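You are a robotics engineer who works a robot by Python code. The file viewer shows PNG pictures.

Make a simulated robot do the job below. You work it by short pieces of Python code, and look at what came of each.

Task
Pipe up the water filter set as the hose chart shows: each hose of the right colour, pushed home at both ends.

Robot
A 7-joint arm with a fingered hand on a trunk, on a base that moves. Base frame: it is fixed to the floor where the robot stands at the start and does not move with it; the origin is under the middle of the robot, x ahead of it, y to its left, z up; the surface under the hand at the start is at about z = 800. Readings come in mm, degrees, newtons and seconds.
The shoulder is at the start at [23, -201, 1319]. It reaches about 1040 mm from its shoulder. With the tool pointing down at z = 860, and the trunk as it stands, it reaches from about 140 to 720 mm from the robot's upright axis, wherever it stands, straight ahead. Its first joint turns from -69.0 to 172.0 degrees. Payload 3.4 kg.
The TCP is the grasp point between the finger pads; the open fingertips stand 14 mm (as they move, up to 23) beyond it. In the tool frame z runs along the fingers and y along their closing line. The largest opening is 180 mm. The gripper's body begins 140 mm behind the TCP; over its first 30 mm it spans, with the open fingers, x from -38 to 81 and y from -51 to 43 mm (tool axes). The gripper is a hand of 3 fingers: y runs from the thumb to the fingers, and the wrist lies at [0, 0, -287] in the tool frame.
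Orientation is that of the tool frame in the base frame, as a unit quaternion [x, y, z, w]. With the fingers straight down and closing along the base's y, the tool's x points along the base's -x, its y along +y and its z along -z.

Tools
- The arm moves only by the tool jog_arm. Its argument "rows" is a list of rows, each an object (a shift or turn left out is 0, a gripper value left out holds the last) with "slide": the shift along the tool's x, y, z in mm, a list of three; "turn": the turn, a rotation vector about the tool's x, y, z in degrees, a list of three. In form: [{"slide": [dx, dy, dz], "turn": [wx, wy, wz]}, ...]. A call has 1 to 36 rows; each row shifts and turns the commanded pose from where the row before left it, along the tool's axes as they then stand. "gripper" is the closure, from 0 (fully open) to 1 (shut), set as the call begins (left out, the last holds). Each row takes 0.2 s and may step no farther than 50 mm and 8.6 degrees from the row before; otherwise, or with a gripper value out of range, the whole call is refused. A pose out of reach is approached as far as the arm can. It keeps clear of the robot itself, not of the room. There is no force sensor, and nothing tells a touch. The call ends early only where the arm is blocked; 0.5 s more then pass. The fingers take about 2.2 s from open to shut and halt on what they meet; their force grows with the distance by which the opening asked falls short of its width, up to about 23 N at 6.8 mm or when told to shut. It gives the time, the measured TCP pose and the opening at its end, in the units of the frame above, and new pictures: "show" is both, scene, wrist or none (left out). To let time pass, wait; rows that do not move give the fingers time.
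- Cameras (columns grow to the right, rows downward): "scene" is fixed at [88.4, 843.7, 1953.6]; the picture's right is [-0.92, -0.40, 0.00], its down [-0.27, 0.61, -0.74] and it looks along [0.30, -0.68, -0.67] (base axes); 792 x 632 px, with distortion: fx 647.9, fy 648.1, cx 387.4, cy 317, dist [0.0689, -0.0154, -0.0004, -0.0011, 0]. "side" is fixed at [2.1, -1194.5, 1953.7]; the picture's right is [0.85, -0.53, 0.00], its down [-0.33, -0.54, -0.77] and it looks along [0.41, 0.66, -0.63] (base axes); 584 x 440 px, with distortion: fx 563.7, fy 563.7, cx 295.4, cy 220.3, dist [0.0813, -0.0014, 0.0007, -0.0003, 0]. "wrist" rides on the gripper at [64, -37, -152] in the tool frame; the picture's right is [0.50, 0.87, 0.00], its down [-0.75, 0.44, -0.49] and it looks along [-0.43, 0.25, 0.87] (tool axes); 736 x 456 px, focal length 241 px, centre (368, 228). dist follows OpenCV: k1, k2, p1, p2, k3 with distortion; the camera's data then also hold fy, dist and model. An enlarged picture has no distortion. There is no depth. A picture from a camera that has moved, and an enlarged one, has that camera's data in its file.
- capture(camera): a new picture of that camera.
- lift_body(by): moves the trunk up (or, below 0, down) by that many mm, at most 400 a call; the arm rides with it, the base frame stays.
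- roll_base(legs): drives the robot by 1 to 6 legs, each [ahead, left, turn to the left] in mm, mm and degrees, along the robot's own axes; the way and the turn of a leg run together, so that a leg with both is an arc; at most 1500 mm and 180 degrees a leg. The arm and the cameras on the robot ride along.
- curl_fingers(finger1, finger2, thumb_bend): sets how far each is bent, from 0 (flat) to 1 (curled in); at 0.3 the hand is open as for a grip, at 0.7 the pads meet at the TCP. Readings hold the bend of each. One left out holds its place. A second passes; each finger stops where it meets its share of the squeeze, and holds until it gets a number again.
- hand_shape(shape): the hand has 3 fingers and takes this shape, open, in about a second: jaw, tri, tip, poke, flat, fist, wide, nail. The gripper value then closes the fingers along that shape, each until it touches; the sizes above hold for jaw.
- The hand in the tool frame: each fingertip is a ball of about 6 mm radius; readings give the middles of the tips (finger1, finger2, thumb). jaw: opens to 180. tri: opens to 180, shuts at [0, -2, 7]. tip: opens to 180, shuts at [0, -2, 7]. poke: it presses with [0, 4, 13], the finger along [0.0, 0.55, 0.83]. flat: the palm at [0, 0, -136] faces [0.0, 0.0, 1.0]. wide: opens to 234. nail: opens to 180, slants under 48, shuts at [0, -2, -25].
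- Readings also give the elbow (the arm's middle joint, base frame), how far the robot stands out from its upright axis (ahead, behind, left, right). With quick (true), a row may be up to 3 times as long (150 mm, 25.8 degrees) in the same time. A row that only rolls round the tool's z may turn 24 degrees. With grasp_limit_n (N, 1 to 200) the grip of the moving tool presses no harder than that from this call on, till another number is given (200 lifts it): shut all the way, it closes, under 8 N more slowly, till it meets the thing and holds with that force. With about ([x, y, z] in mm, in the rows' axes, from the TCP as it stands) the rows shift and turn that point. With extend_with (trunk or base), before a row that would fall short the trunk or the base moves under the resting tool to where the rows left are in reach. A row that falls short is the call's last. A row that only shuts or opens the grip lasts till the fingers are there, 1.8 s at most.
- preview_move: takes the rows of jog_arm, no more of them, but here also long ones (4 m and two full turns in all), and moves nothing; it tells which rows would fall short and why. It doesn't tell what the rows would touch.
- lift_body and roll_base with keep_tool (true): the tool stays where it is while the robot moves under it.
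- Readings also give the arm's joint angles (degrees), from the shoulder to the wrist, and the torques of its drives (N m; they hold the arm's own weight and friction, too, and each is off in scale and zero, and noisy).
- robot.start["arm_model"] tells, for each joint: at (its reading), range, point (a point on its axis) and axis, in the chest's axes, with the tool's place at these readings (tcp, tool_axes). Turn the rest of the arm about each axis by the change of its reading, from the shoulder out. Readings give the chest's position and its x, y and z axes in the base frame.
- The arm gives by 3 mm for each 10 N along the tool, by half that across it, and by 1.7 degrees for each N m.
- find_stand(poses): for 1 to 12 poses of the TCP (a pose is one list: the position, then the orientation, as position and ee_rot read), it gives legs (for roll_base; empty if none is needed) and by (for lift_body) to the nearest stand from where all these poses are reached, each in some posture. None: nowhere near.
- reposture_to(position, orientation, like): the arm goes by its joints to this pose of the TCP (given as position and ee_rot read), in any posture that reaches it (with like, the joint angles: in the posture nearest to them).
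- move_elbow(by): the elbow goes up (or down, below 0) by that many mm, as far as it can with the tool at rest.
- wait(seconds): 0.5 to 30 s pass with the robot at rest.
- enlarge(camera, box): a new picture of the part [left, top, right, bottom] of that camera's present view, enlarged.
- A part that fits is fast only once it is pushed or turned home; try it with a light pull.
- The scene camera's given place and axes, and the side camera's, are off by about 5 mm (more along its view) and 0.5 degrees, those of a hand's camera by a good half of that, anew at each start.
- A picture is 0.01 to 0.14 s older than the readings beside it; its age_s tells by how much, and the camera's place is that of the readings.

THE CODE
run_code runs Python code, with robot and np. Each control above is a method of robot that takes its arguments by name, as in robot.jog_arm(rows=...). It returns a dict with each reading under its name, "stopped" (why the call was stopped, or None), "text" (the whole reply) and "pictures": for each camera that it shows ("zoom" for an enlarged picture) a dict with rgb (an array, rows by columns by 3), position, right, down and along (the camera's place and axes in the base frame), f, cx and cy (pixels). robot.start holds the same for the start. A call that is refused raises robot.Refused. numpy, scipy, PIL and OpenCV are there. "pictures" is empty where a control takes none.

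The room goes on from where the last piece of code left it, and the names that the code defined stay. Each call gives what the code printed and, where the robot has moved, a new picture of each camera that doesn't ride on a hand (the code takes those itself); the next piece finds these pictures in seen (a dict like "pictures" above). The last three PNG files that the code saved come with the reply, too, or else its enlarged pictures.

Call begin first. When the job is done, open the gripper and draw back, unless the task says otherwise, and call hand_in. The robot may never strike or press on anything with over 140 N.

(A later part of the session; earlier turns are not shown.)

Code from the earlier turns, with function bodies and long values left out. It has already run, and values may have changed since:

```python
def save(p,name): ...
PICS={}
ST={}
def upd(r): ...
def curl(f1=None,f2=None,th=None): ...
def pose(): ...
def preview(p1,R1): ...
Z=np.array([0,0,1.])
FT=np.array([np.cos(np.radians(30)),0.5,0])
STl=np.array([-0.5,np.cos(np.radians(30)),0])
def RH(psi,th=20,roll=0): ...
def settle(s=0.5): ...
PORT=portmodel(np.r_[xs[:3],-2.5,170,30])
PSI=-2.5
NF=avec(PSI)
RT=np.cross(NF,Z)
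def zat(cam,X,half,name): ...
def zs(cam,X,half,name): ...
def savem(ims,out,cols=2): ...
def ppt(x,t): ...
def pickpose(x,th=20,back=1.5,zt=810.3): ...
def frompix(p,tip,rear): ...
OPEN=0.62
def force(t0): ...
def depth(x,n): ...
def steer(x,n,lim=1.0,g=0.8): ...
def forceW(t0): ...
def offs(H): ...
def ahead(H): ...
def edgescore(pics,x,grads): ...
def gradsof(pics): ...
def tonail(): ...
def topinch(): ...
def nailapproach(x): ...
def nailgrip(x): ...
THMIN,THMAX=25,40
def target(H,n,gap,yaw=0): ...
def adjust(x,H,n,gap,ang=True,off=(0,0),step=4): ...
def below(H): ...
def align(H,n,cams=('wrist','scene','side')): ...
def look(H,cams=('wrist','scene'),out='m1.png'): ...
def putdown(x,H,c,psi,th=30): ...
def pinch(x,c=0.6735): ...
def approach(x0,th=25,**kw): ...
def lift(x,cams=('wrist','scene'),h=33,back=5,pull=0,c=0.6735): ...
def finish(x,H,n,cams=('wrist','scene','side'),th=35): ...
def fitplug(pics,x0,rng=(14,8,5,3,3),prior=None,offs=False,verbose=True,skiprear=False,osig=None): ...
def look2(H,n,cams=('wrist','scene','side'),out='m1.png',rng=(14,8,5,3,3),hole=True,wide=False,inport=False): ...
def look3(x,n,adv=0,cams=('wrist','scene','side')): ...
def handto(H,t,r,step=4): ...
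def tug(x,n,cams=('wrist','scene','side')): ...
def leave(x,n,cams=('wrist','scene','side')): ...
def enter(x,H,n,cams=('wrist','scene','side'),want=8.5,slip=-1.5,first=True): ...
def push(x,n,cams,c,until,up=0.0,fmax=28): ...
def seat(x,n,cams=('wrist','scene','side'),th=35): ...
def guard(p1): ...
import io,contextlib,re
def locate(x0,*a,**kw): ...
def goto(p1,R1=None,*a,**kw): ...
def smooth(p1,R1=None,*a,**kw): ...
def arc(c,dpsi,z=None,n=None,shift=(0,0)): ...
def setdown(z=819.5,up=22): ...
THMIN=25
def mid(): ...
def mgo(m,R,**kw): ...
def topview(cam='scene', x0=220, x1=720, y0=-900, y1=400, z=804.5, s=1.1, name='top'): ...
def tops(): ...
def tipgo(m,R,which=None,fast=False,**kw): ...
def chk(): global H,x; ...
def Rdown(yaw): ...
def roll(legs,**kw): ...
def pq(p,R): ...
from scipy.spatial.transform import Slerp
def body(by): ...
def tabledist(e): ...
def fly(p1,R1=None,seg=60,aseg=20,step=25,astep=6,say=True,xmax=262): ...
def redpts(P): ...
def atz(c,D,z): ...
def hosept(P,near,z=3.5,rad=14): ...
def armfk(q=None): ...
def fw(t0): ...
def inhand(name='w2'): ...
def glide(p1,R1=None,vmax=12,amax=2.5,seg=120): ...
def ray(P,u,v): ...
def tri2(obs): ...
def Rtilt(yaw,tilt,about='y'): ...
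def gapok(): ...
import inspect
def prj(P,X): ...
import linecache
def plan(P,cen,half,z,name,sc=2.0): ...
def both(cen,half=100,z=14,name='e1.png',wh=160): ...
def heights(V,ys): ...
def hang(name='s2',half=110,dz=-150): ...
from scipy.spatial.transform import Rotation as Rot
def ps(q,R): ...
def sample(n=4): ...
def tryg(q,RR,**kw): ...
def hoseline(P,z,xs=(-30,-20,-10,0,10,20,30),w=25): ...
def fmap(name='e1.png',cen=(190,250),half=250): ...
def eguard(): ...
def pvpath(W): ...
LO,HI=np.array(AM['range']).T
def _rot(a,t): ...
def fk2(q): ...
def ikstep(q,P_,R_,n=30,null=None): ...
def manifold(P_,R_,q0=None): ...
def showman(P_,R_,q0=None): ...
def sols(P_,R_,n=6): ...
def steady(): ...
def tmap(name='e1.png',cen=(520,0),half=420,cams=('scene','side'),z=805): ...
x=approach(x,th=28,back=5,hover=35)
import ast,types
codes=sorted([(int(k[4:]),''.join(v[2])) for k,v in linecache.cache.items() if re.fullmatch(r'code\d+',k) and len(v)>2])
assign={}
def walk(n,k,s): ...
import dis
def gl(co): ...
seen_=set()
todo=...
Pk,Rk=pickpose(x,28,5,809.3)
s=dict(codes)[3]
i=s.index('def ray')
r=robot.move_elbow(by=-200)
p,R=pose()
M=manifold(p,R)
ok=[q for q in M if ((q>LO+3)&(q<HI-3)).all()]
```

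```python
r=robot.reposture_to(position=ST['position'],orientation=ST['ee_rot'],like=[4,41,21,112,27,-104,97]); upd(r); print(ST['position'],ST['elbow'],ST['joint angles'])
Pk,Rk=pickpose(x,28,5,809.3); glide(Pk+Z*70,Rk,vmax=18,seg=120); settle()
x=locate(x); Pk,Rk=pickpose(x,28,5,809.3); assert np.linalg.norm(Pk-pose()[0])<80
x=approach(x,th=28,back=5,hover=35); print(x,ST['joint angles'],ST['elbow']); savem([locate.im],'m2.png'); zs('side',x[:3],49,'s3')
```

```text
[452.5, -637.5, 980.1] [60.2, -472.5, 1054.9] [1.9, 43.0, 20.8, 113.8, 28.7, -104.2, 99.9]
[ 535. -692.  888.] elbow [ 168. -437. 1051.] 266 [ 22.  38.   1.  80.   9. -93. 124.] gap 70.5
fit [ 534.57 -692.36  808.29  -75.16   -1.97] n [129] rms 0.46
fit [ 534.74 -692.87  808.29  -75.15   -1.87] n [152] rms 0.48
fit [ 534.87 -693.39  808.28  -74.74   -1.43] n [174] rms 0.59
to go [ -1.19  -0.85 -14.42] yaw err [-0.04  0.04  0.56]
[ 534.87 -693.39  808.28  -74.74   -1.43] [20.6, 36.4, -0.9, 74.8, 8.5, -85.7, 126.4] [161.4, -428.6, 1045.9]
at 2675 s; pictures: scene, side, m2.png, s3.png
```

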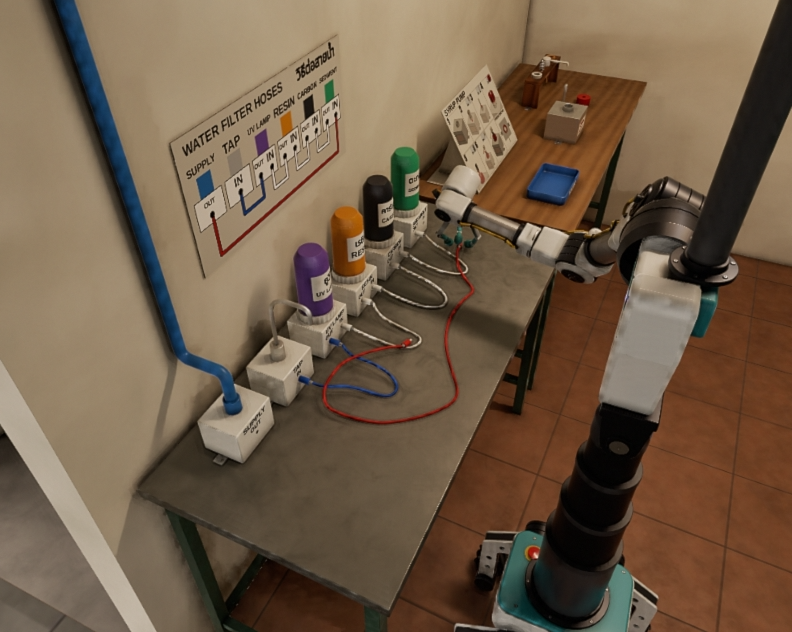

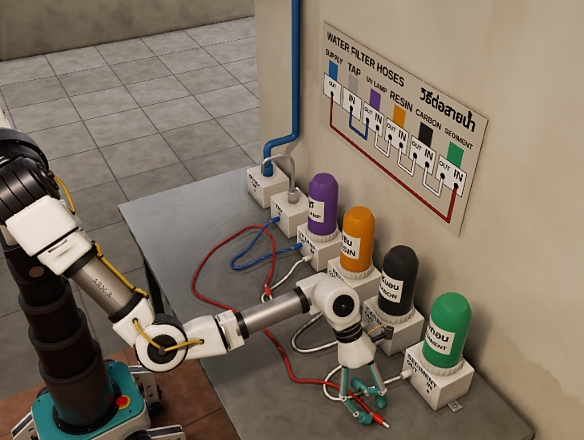

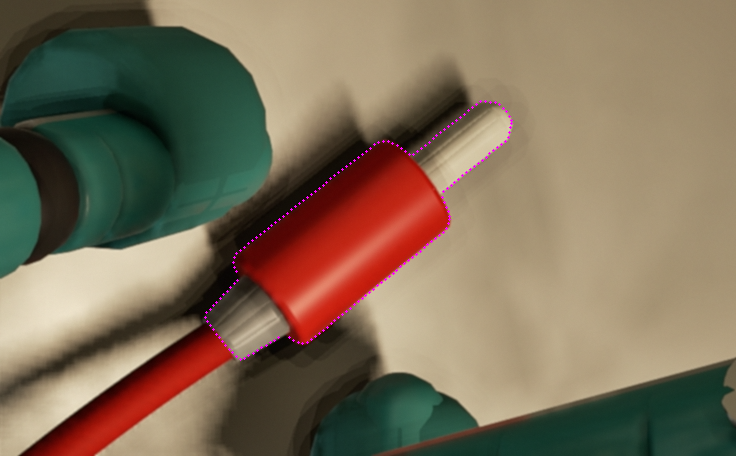

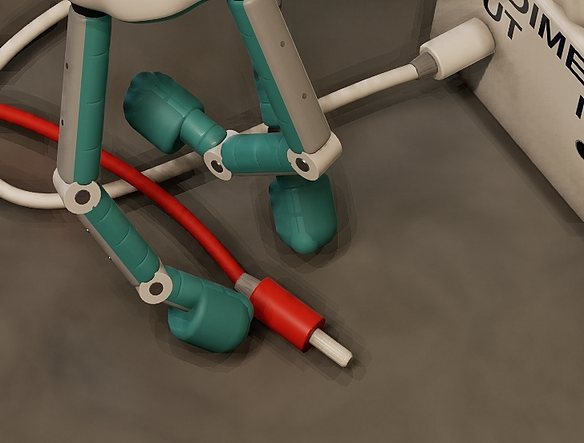

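```python
assert np.linalg.norm(approach.d)<20
x,H=lift(x,back=5,c=0.6745); print(lift.ok)
```

```text
closed -2.8 [534.4, -693.1, 819.6] [[-10.4, 7.5, 7.0], [-0.1, -12.6, 6.8]] [ 0.4  0.2 -0. ]
  down 2 [534.5, -692.2, 818.0] [ 0.4  0.2 -3.4] [[-10.6, 7.2, 6.4], [-0.1, -12.6, 6.8]]
at [ 533.73 -693.47  811.11] | yaw -80.0 pitch -4.5 | hand f-5.2 s0.6 z11.9 y8 t32 | ax0.0 sc13 n140
below 1.9 ahead 4.7 [[-14.8, 5.5, 8.9], [-0.1, -12.6, 6.8]]
at [ 533.93 -693.76  834.81] | yaw -79.8 pitch -2.5 | hand f-5.3 s1.2 z13.2 y8 t30 | ax0.0 sc14 n144
below 3.2 ahead 5.3 [[-14.8, 5.5, 8.9], [-0.1, -12.6, 6.8]]
True
at 2683 s; pictures: scene, side, m2.png
```

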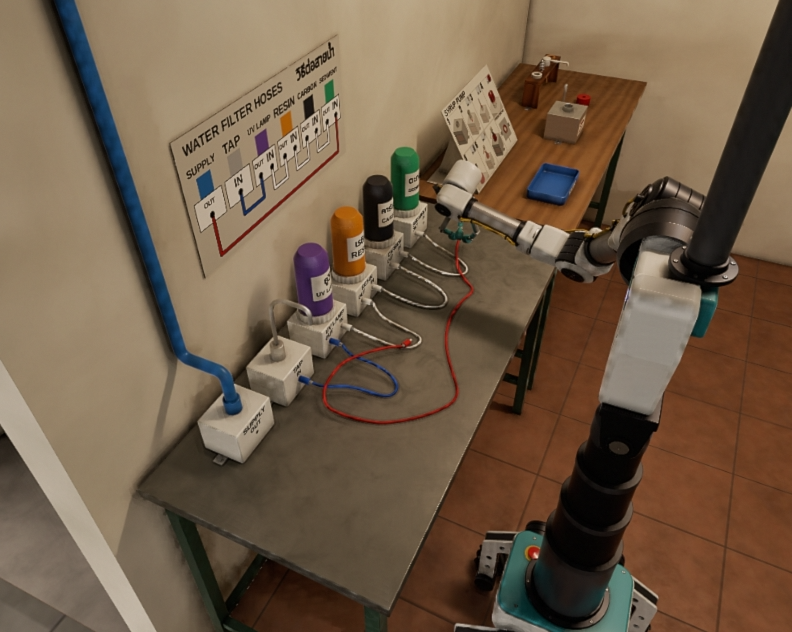

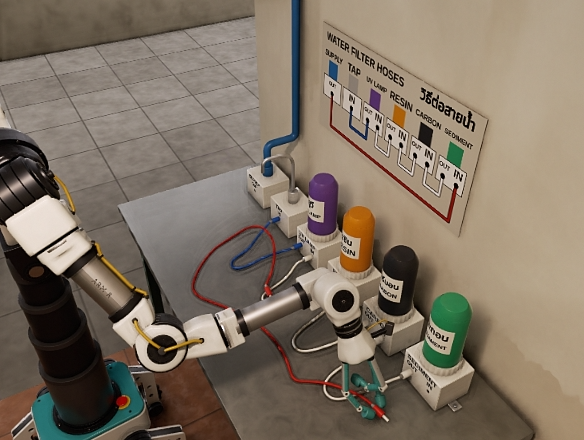

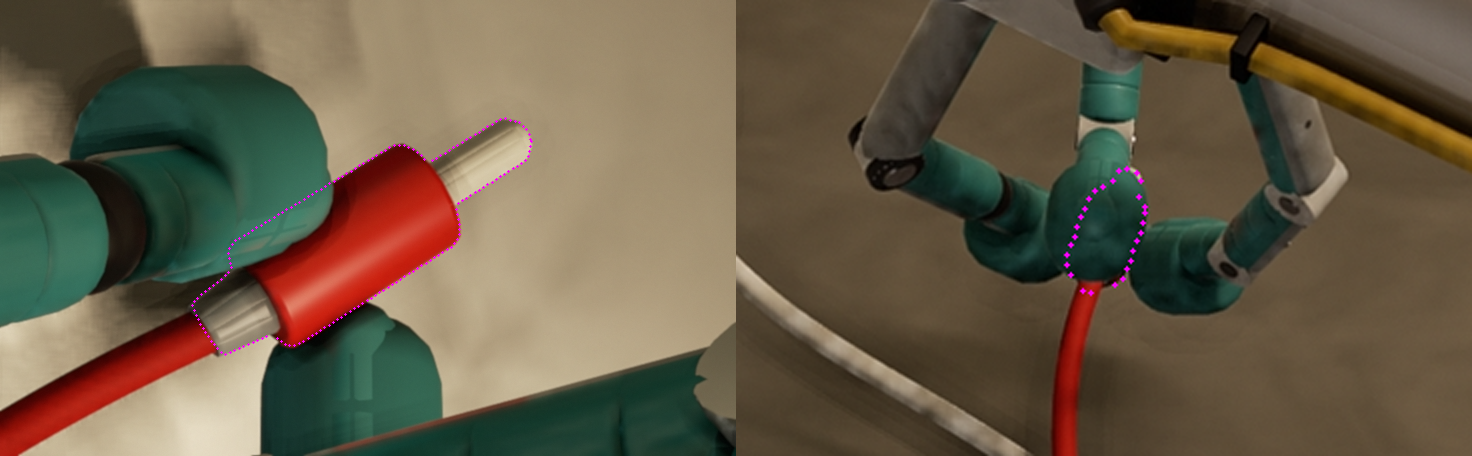

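```python
x,H=look(H,cams=('wrist','side'),out=None); print(offs(H))
Pt,Rt=target(H,'si',16); print(Pt,pose()[0])
p,R=pose(); S=Slerp([0,1],Rot.from_matrix([R,Rt]))
smooth(np.array([570,-728,p[2]]),S(0.45).as_matrix(),vmax=6,amax=3); settle()
x,H=look(H,cams=('wrist','scene','side'),out='m1.png'); print(offs(H))
```

```text
at [ 534.75 -692.26  833.87] | yaw -79.8 pitch -2.6 | hand f-5.3 s1.3 z13.3 y8 t30 | ax0.0 sc19 n145
below 3.2 ahead 5.3
[ 610.85 -710.74  854.32] [ 535.1 -691.   849. ]
at [ 570.99 -730.48  834.53] | yaw -44.2 pitch -1.8 | hand f-5.4 s1.1 z13.0 y8 t30 | ax0.0 sc23 n132
below 3.0 ahead 5.1
at 2688 s; pictures: scene, side, m1.png
```

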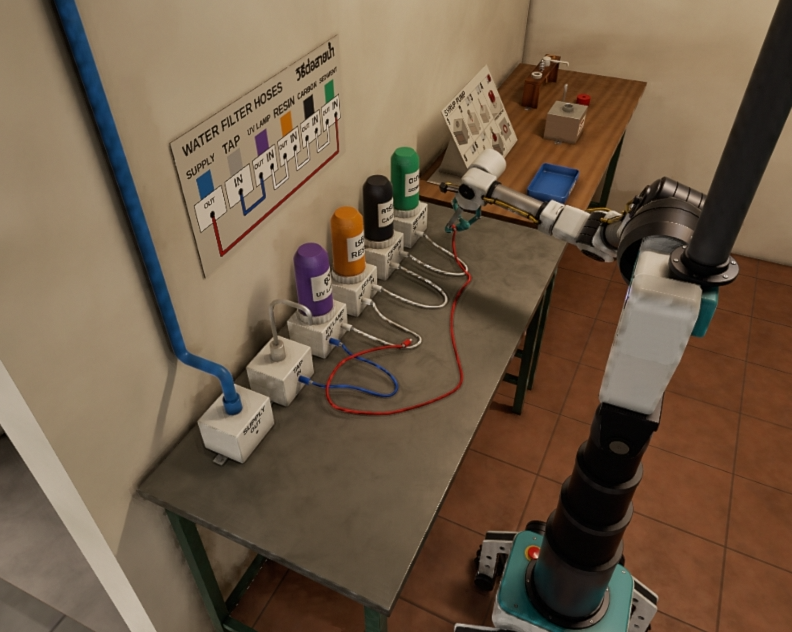

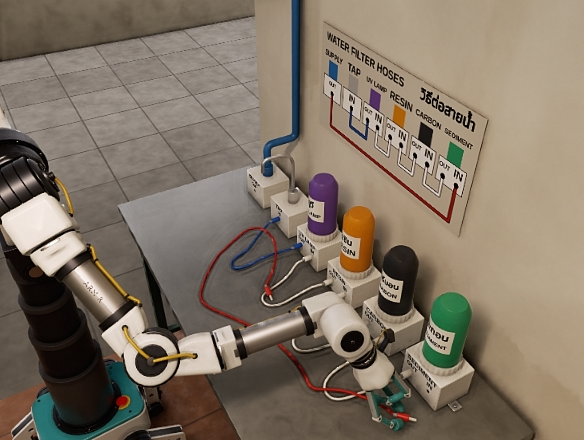

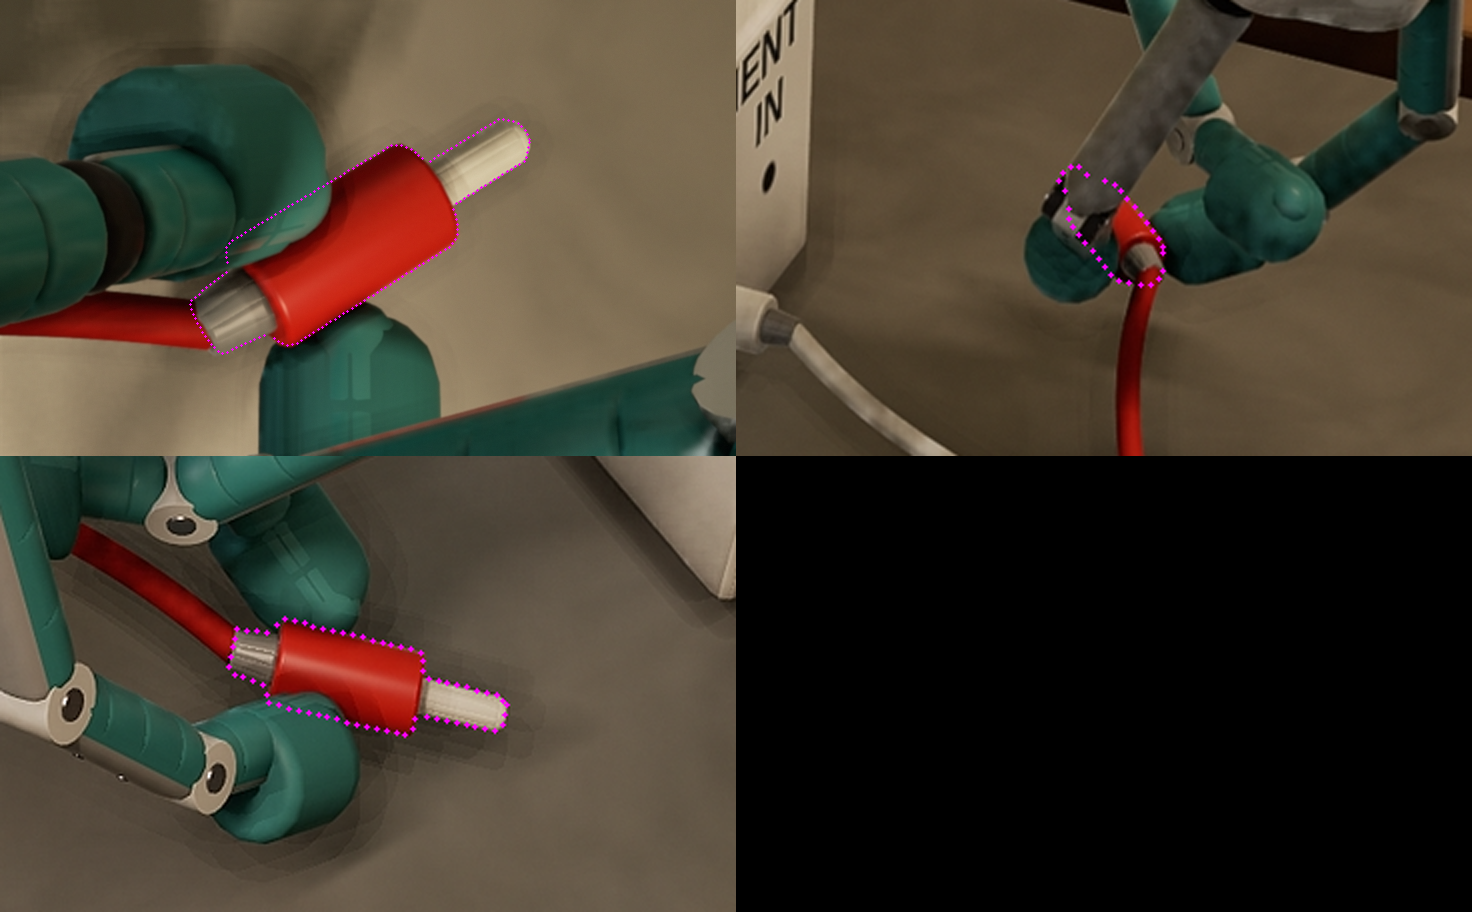

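```python
Pt,Rt=target(H,'si',16); smooth(Pt+np.array([-4,-8,-2]),Rt,vmax=6,amax=3); settle()
x,H=align(H,'si')
```

```text
in -17.1 right 0.2 up -0.1 | yaw -1.1 pitch 1.5 | hand f-6.1 s0.9 z14.3 y9 t28 | ax0.0 sc23 n149 hole
BAD HOLD
below 4.9 ahead 4.1
at 2695 s; pictures: scene, side, m1.png
```

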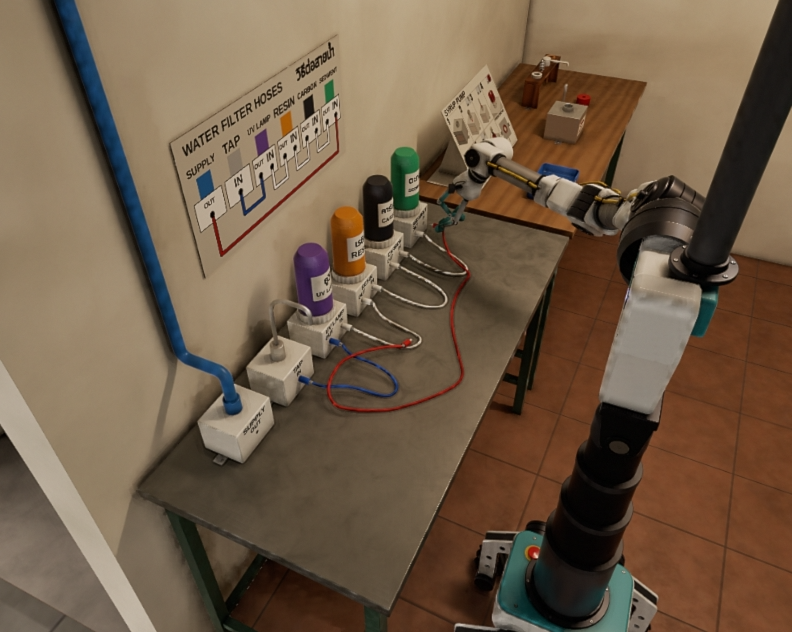

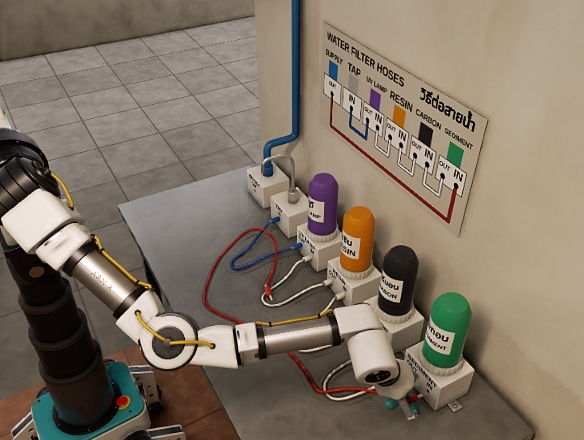

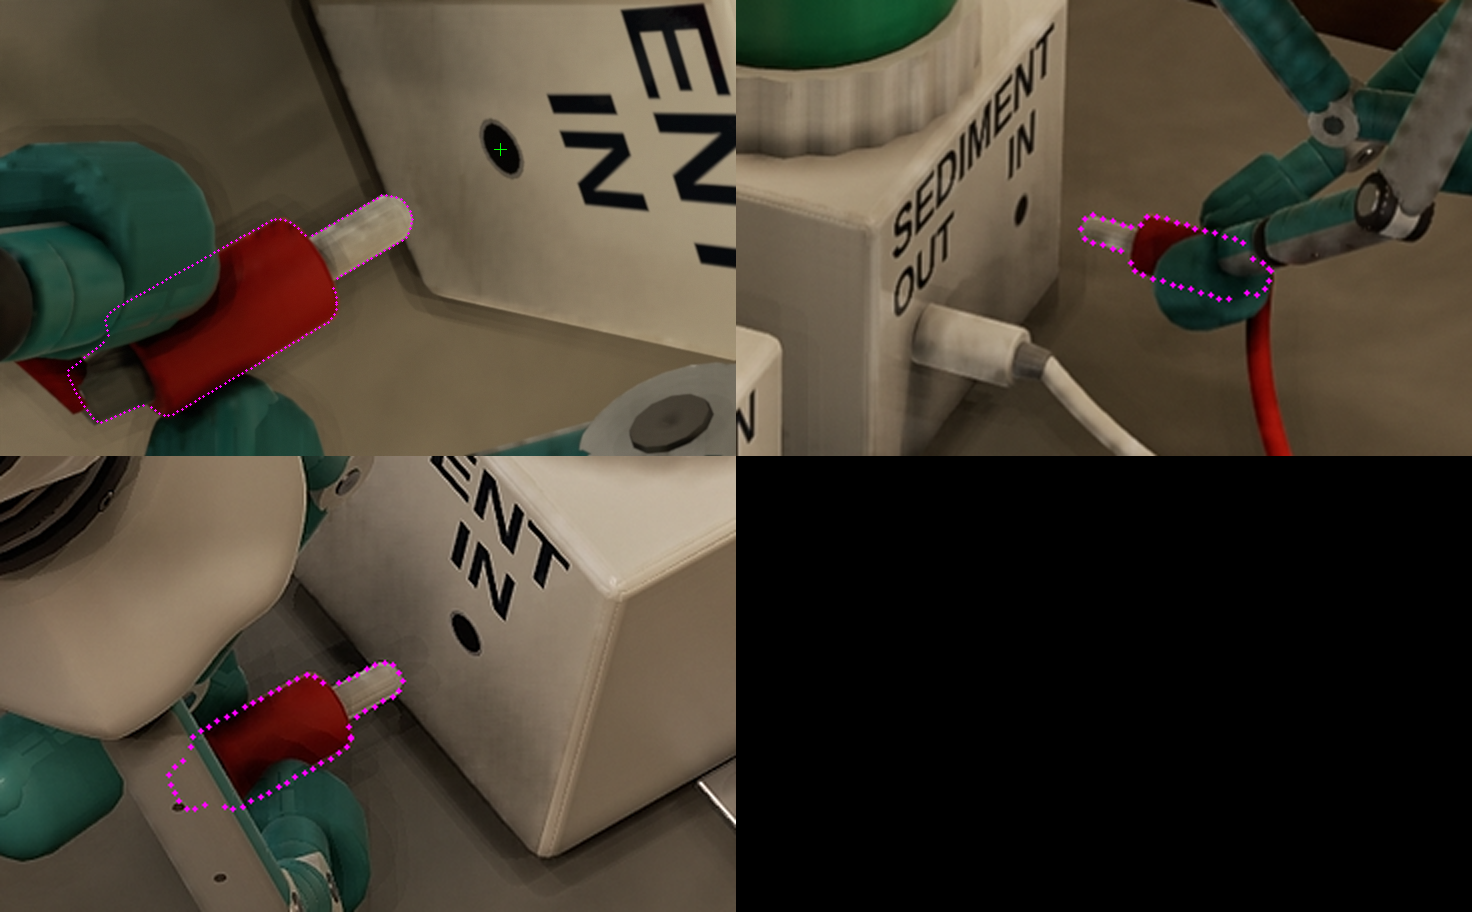

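```python
BMAX=6.0
exec(inspect.getsource(enter).replace('below(H)>4 ','below(H)>BMAX ').replace('def enter','def enter2').replace('enter.t0','enter.t0'))
b0=below(H); adjust(x,H,'si',6,ang=False); settle(); x,H=look2(H,'si',out='m1.png'); print(offs(H),ST['fingertips'][1:])
```

```text
in -5.3 right 0.4 up -1.3 | yaw -2.6 pitch 0.3 | hand f-6.3 s0.5 z14.5 y11 t29 | ax0.0 sc21 n145 hole
below 5.0 ahead 4.8 [[-14.7, 4.7, 7.9], [0.0, -11.4, 7.5]]
at 2697 s; pictures: scene, side, m1.png
```

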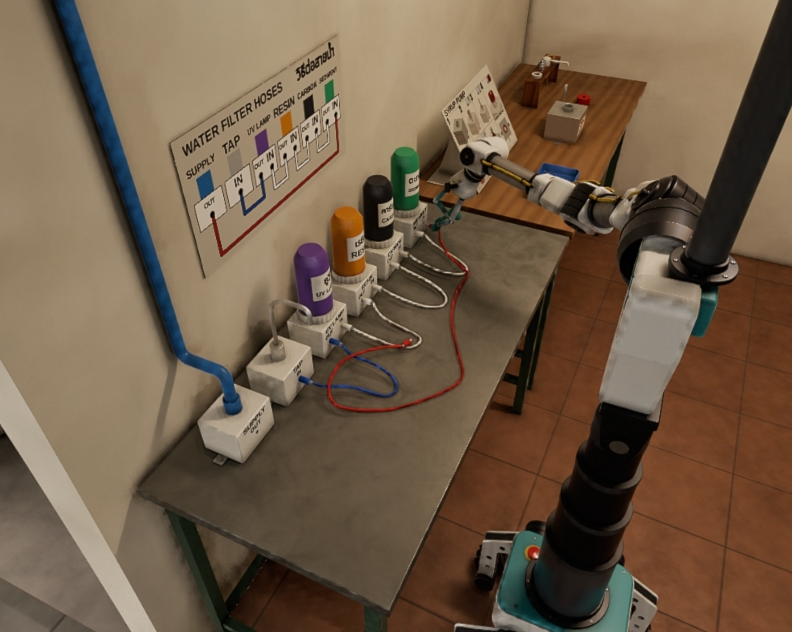

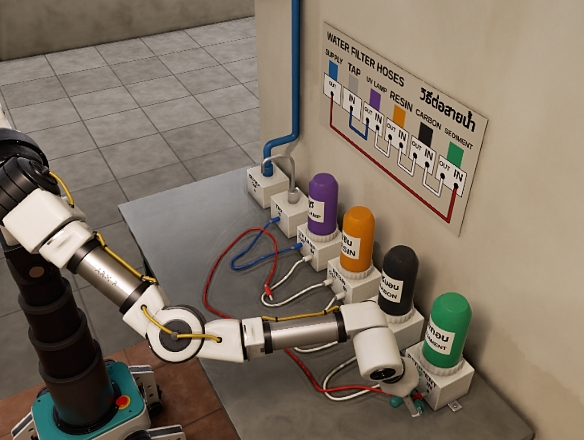

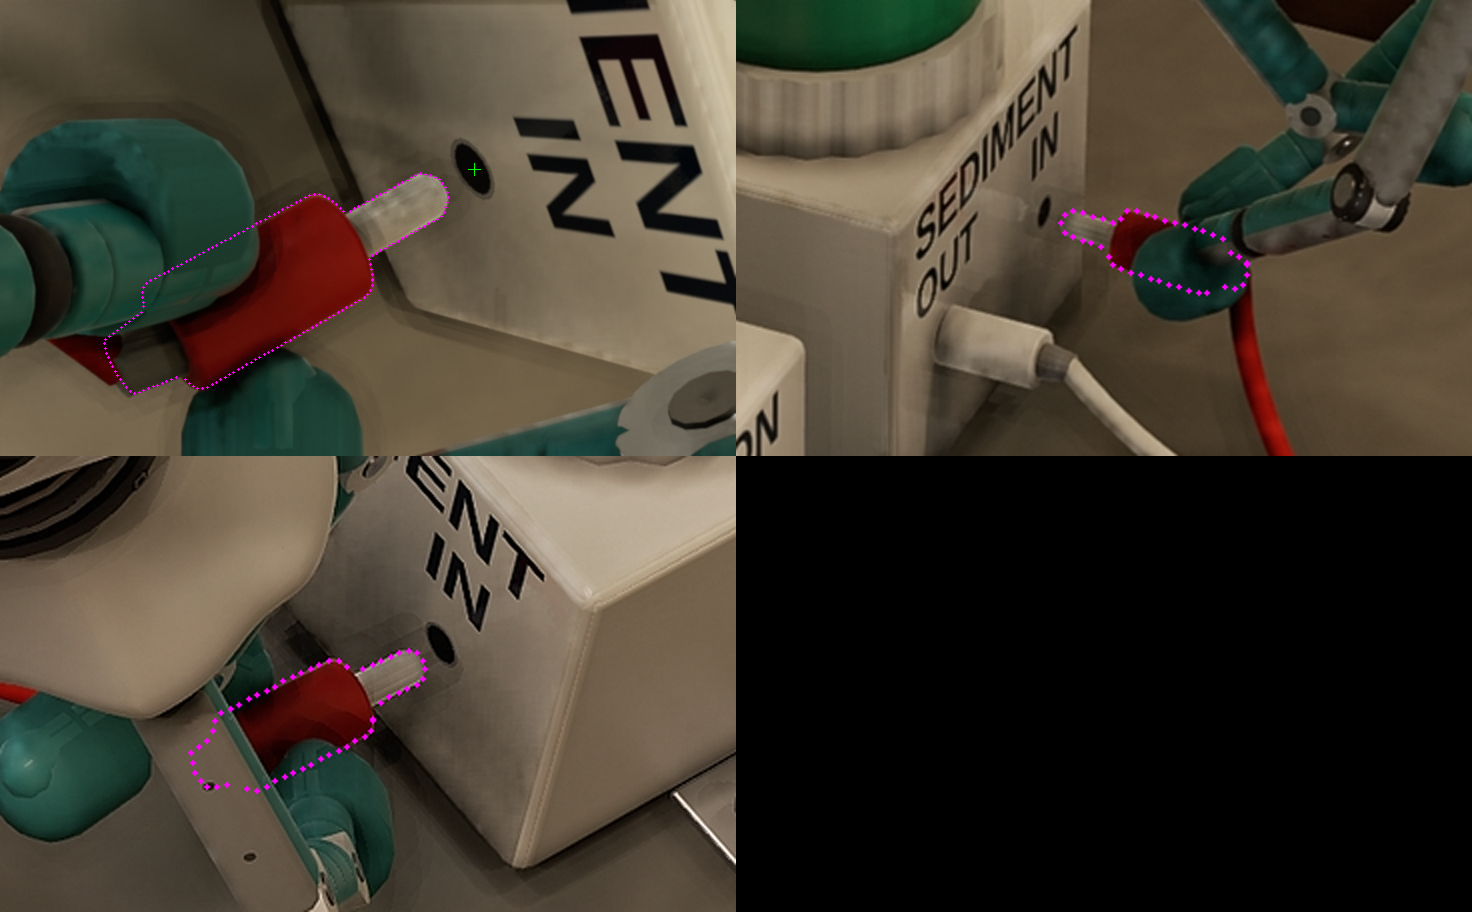

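```python
t=ppt(x,29)-PORT['si']
adjust(x,H,'si',3,ang=False); settle(); x,H=look2(H,'si',out=None); print(offs(H))
x,H,ok=enter2(x,H,'si'); print(ok)
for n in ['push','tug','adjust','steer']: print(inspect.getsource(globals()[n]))
```

```text
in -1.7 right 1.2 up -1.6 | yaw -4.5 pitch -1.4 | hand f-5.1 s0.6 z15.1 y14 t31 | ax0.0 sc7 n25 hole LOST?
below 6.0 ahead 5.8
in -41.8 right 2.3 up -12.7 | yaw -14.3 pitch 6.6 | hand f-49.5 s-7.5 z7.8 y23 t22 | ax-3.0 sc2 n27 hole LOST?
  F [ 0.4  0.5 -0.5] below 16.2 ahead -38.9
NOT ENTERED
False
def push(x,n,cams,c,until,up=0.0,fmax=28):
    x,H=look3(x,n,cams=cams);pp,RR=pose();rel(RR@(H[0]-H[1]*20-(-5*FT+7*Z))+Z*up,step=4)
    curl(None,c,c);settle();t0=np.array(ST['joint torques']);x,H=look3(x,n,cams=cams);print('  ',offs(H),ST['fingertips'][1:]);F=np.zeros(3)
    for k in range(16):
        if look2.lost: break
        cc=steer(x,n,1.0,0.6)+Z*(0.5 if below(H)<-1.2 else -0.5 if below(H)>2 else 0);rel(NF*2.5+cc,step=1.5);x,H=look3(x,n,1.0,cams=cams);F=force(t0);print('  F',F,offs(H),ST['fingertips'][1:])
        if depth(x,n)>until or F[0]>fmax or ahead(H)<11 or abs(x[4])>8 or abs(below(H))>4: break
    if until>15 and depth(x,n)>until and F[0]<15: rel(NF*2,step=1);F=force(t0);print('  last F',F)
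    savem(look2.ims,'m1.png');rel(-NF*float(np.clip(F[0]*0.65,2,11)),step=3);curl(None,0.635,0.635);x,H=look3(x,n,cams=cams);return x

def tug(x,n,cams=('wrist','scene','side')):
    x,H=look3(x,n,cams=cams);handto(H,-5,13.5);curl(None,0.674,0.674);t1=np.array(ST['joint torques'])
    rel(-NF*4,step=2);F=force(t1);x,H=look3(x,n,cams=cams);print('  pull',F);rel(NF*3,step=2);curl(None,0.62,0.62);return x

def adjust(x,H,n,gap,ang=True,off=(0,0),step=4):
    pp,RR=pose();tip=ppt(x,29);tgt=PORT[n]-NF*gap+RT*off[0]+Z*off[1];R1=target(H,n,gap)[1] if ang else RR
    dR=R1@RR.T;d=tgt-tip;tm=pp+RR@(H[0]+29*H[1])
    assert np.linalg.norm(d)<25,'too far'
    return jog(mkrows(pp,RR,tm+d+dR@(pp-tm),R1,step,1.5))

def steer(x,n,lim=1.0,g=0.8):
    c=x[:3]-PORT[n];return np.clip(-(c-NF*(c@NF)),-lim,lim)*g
at 2700 s; pictures: scene, side, m1.png
```

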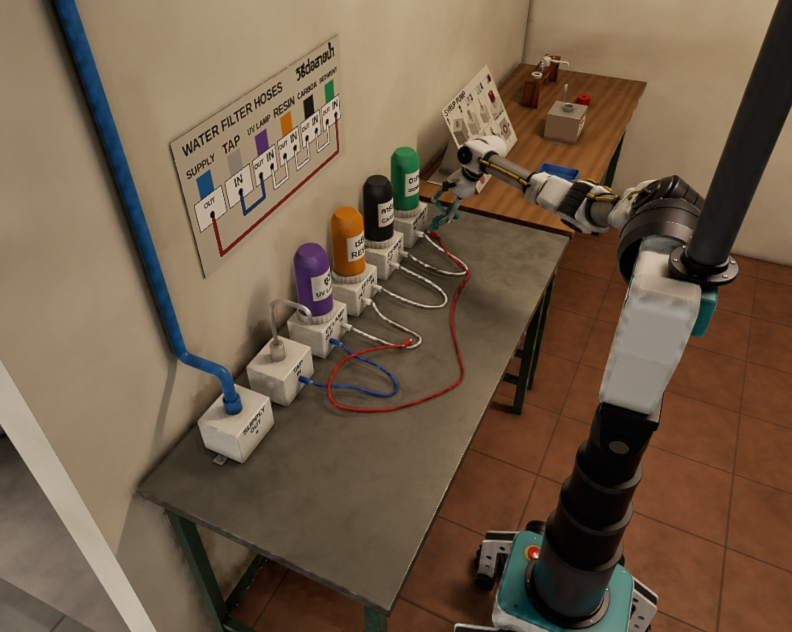

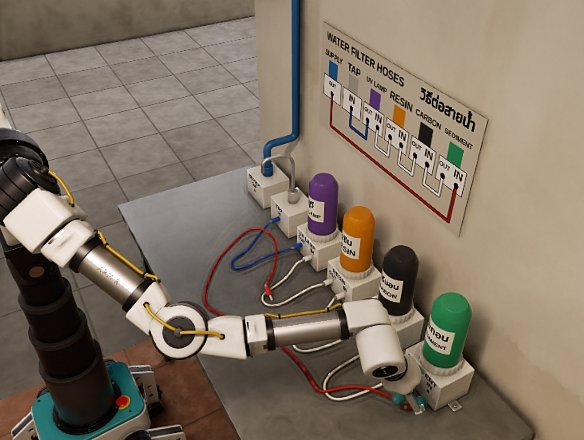

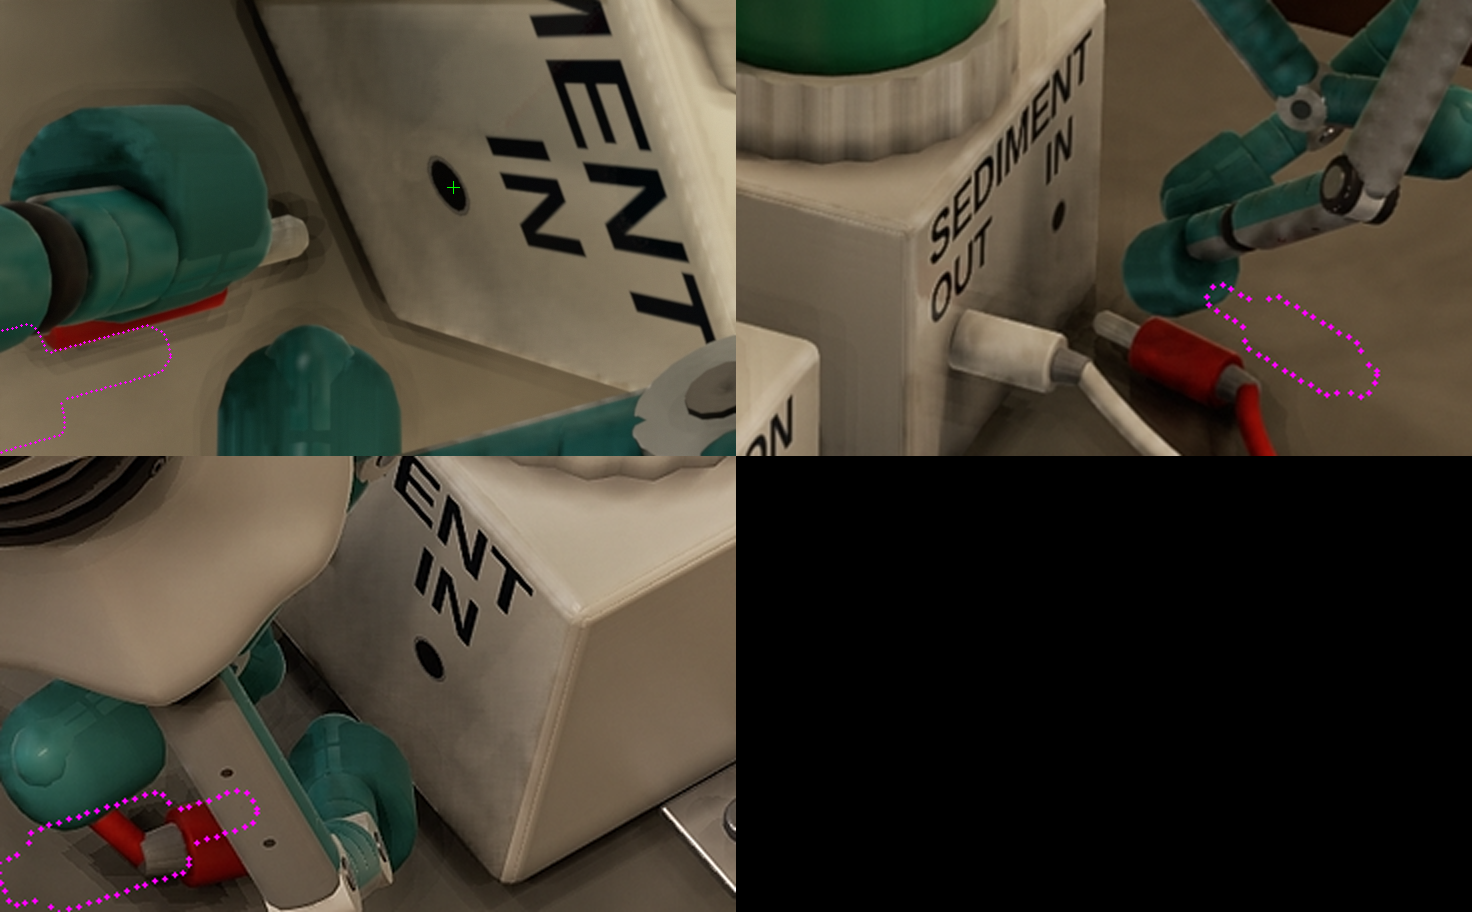

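```python
curl(1.0,OPEN,OPEN); goto(np.array([598,-708,862.]),RH(-12,28),step=8,fix=0); settle()
zs('scene',np.array([615,-705,810.]),66,'s2'); zs('wrist',np.array([615,-705,808.]),75,'w2')
```

```text
at 2703 s; pictures: scene, side, s2.png, w2.png
```

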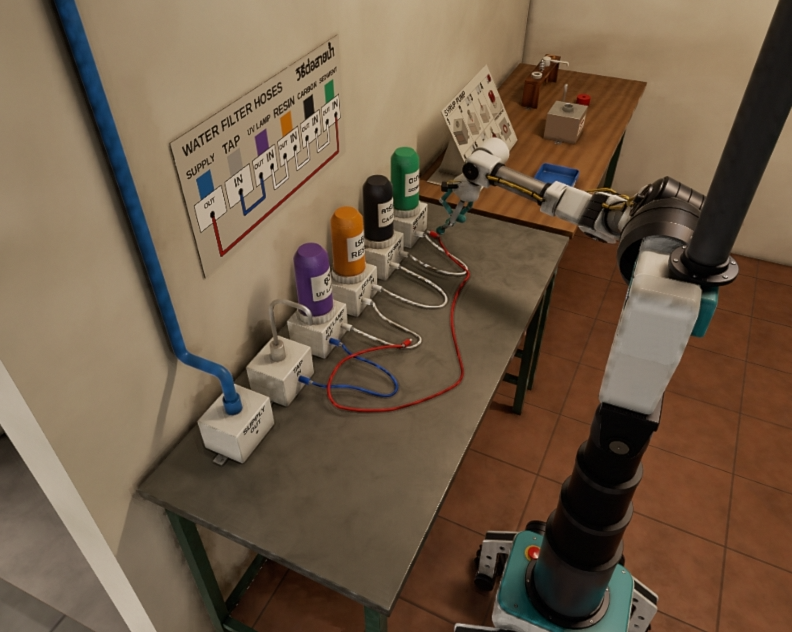

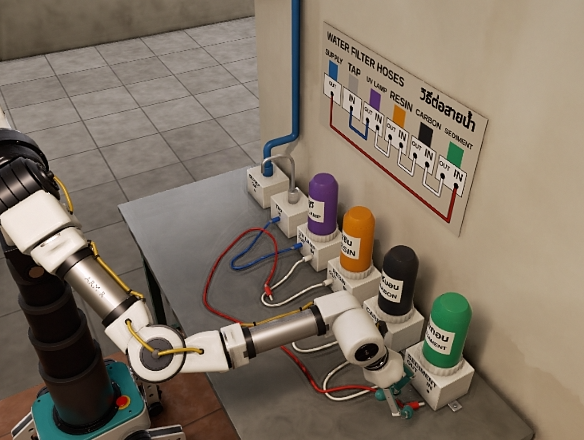

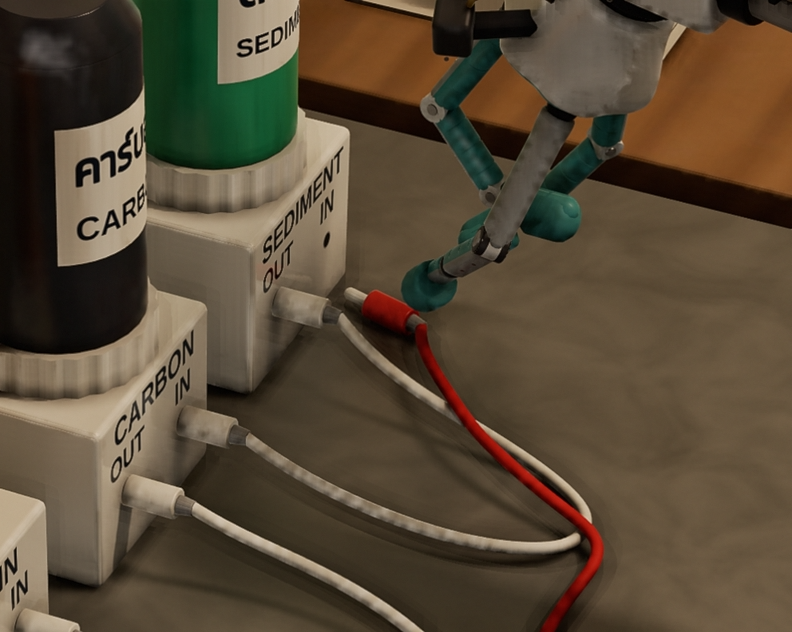

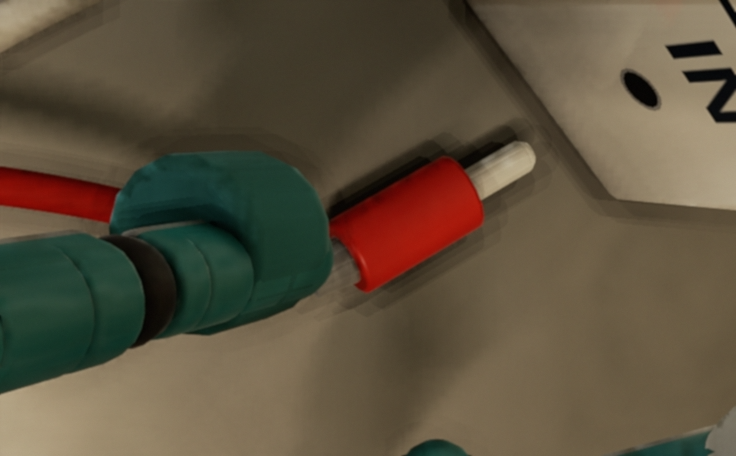

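```python
tmap('e1.png',cen=(520,-330),half=520)
p=zat('wrist',np.array([620,-707,808.]),90,'w2')
p=zs('scene',np.array([620,-707,808.]),70,'s2')
```

```text
at 2703 s; pictures: e1.png, s2.png
```

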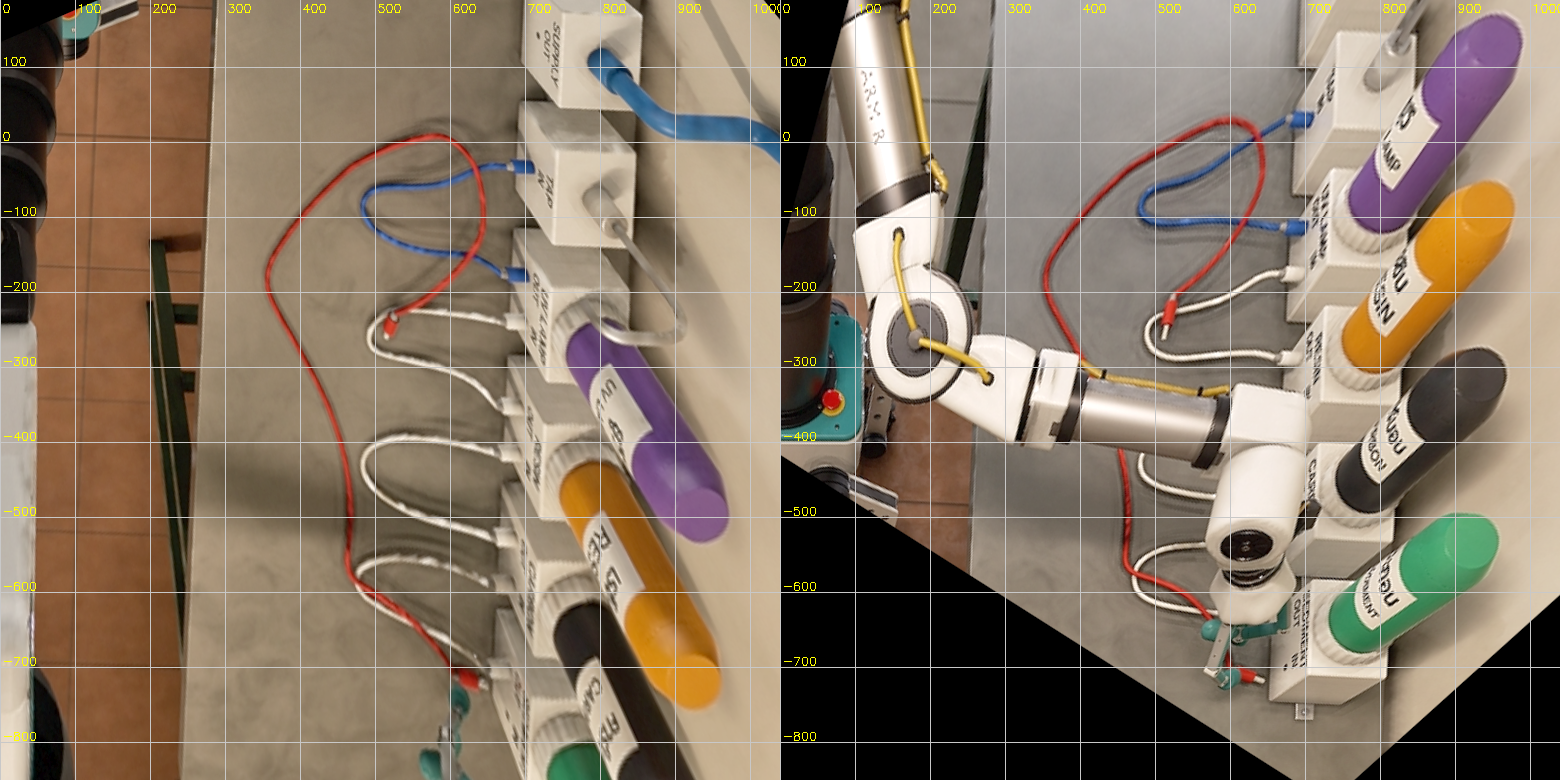

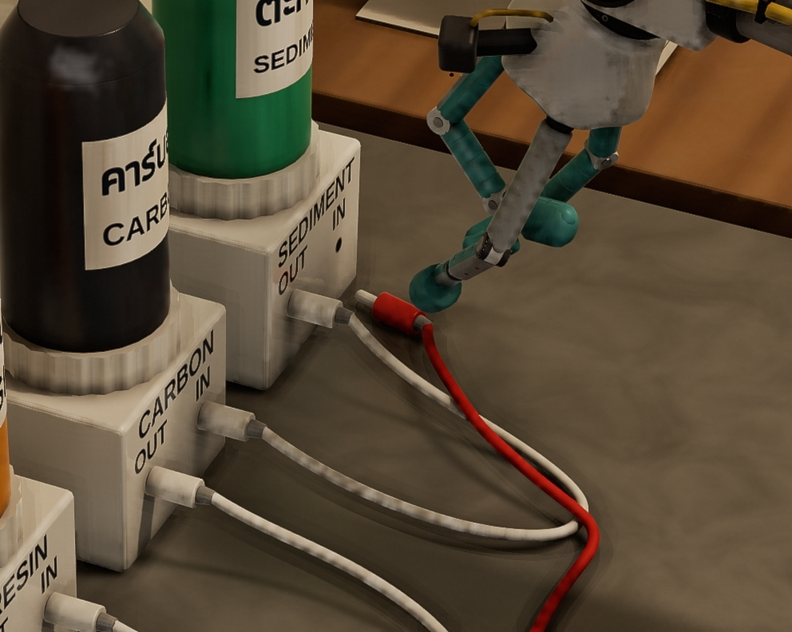

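```python
save(PICS['w2'],'w2.png'); print(OPEN,THMIN,THMAX,BMAX,PSI,FT,STl,NF,RT)
```

```text
0.62 25 40 6.0 -2.5 [0.87 0.5  0.  ] [-0.5   0.87  0.  ] [ 1.   -0.04  0.  ] [-0.04 -1.    0.  ]
at 2703 s; pictures: w2.png
```

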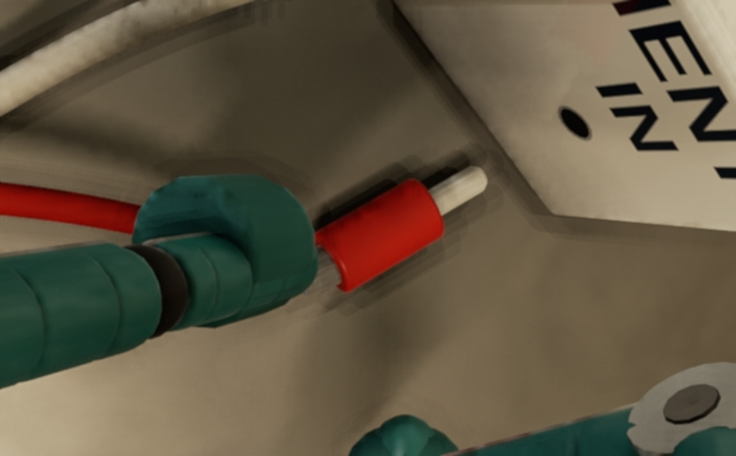

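```python
x=frompix(PICS['w2'],(487,176),(330,258)); print(x)
x=locate(x); print(x)
Pk,Rk=pickpose(x,28,5,809.3); print(Pk, preview(Pk,Rk)['text'][:200])
savem([locate.im],'m1.png',cols=1)
```

```text
[ 624.98 -710.24  808.3   -21.36   -2.  ]
fit [ 620.54 -709.05  808.29  -18.82   -1.26] n [182] rms 0.39
[ 620.54 -709.05  808.29  -18.82   -1.26]
[ 619.38 -708.66  819.24] every row is in reach
fingertips at the last pose, as now bent (base frame): [[551.0, -685.0, 861.0], [605.0, -725.0, 808.0], [619.0, -686.0, 808.0]]
at 2703 s; pictures: scene, side, m1.png
```

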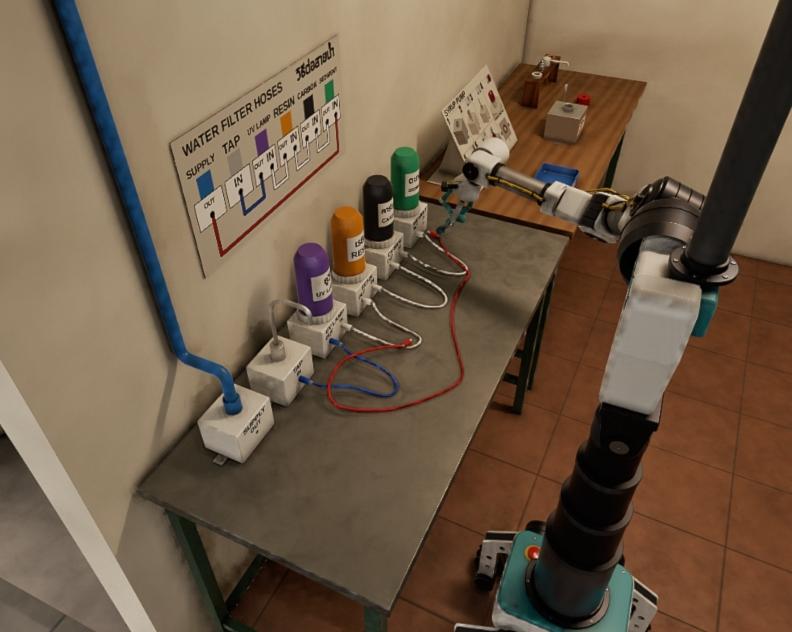

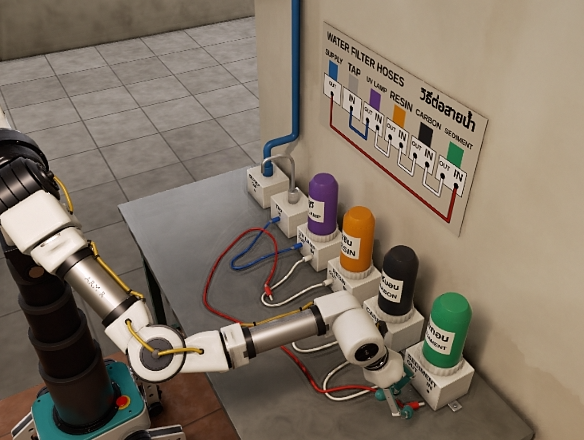

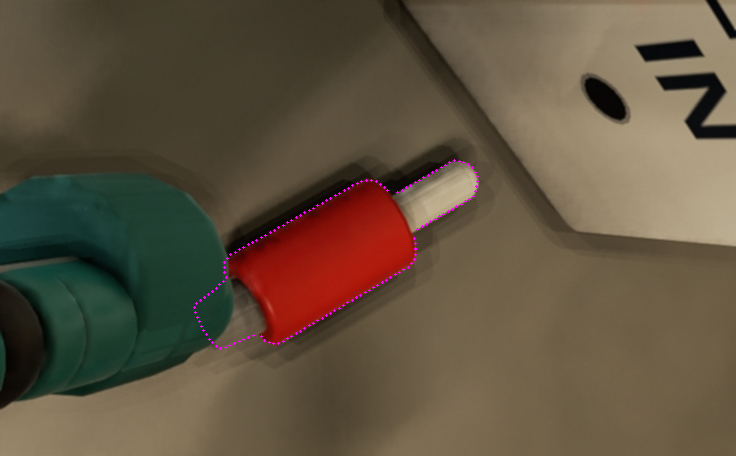

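```python
x=approach(x,th=28,back=4,hover=35); print(x); assert np.linalg.norm(approach.d)<20
savem([locate.im],'m1.png',cols=1); p=zs('scene',np.array([610,-700,815.]),45,'s2')
```

```text
fit [ 620.51 -709.17  808.29  -18.93   -1.36] n [169] rms 0.47
fit [ 620.66 -709.74  808.23  -18.76   -1.33] n [192] rms 0.52
to go [  0.08   0.48 -13.62] yaw err [ 0.1  -0.02  0.15]
[ 620.66 -709.74  808.23  -18.76   -1.33]
at 2705 s; pictures: scene, side, m1.png, s2.png
```

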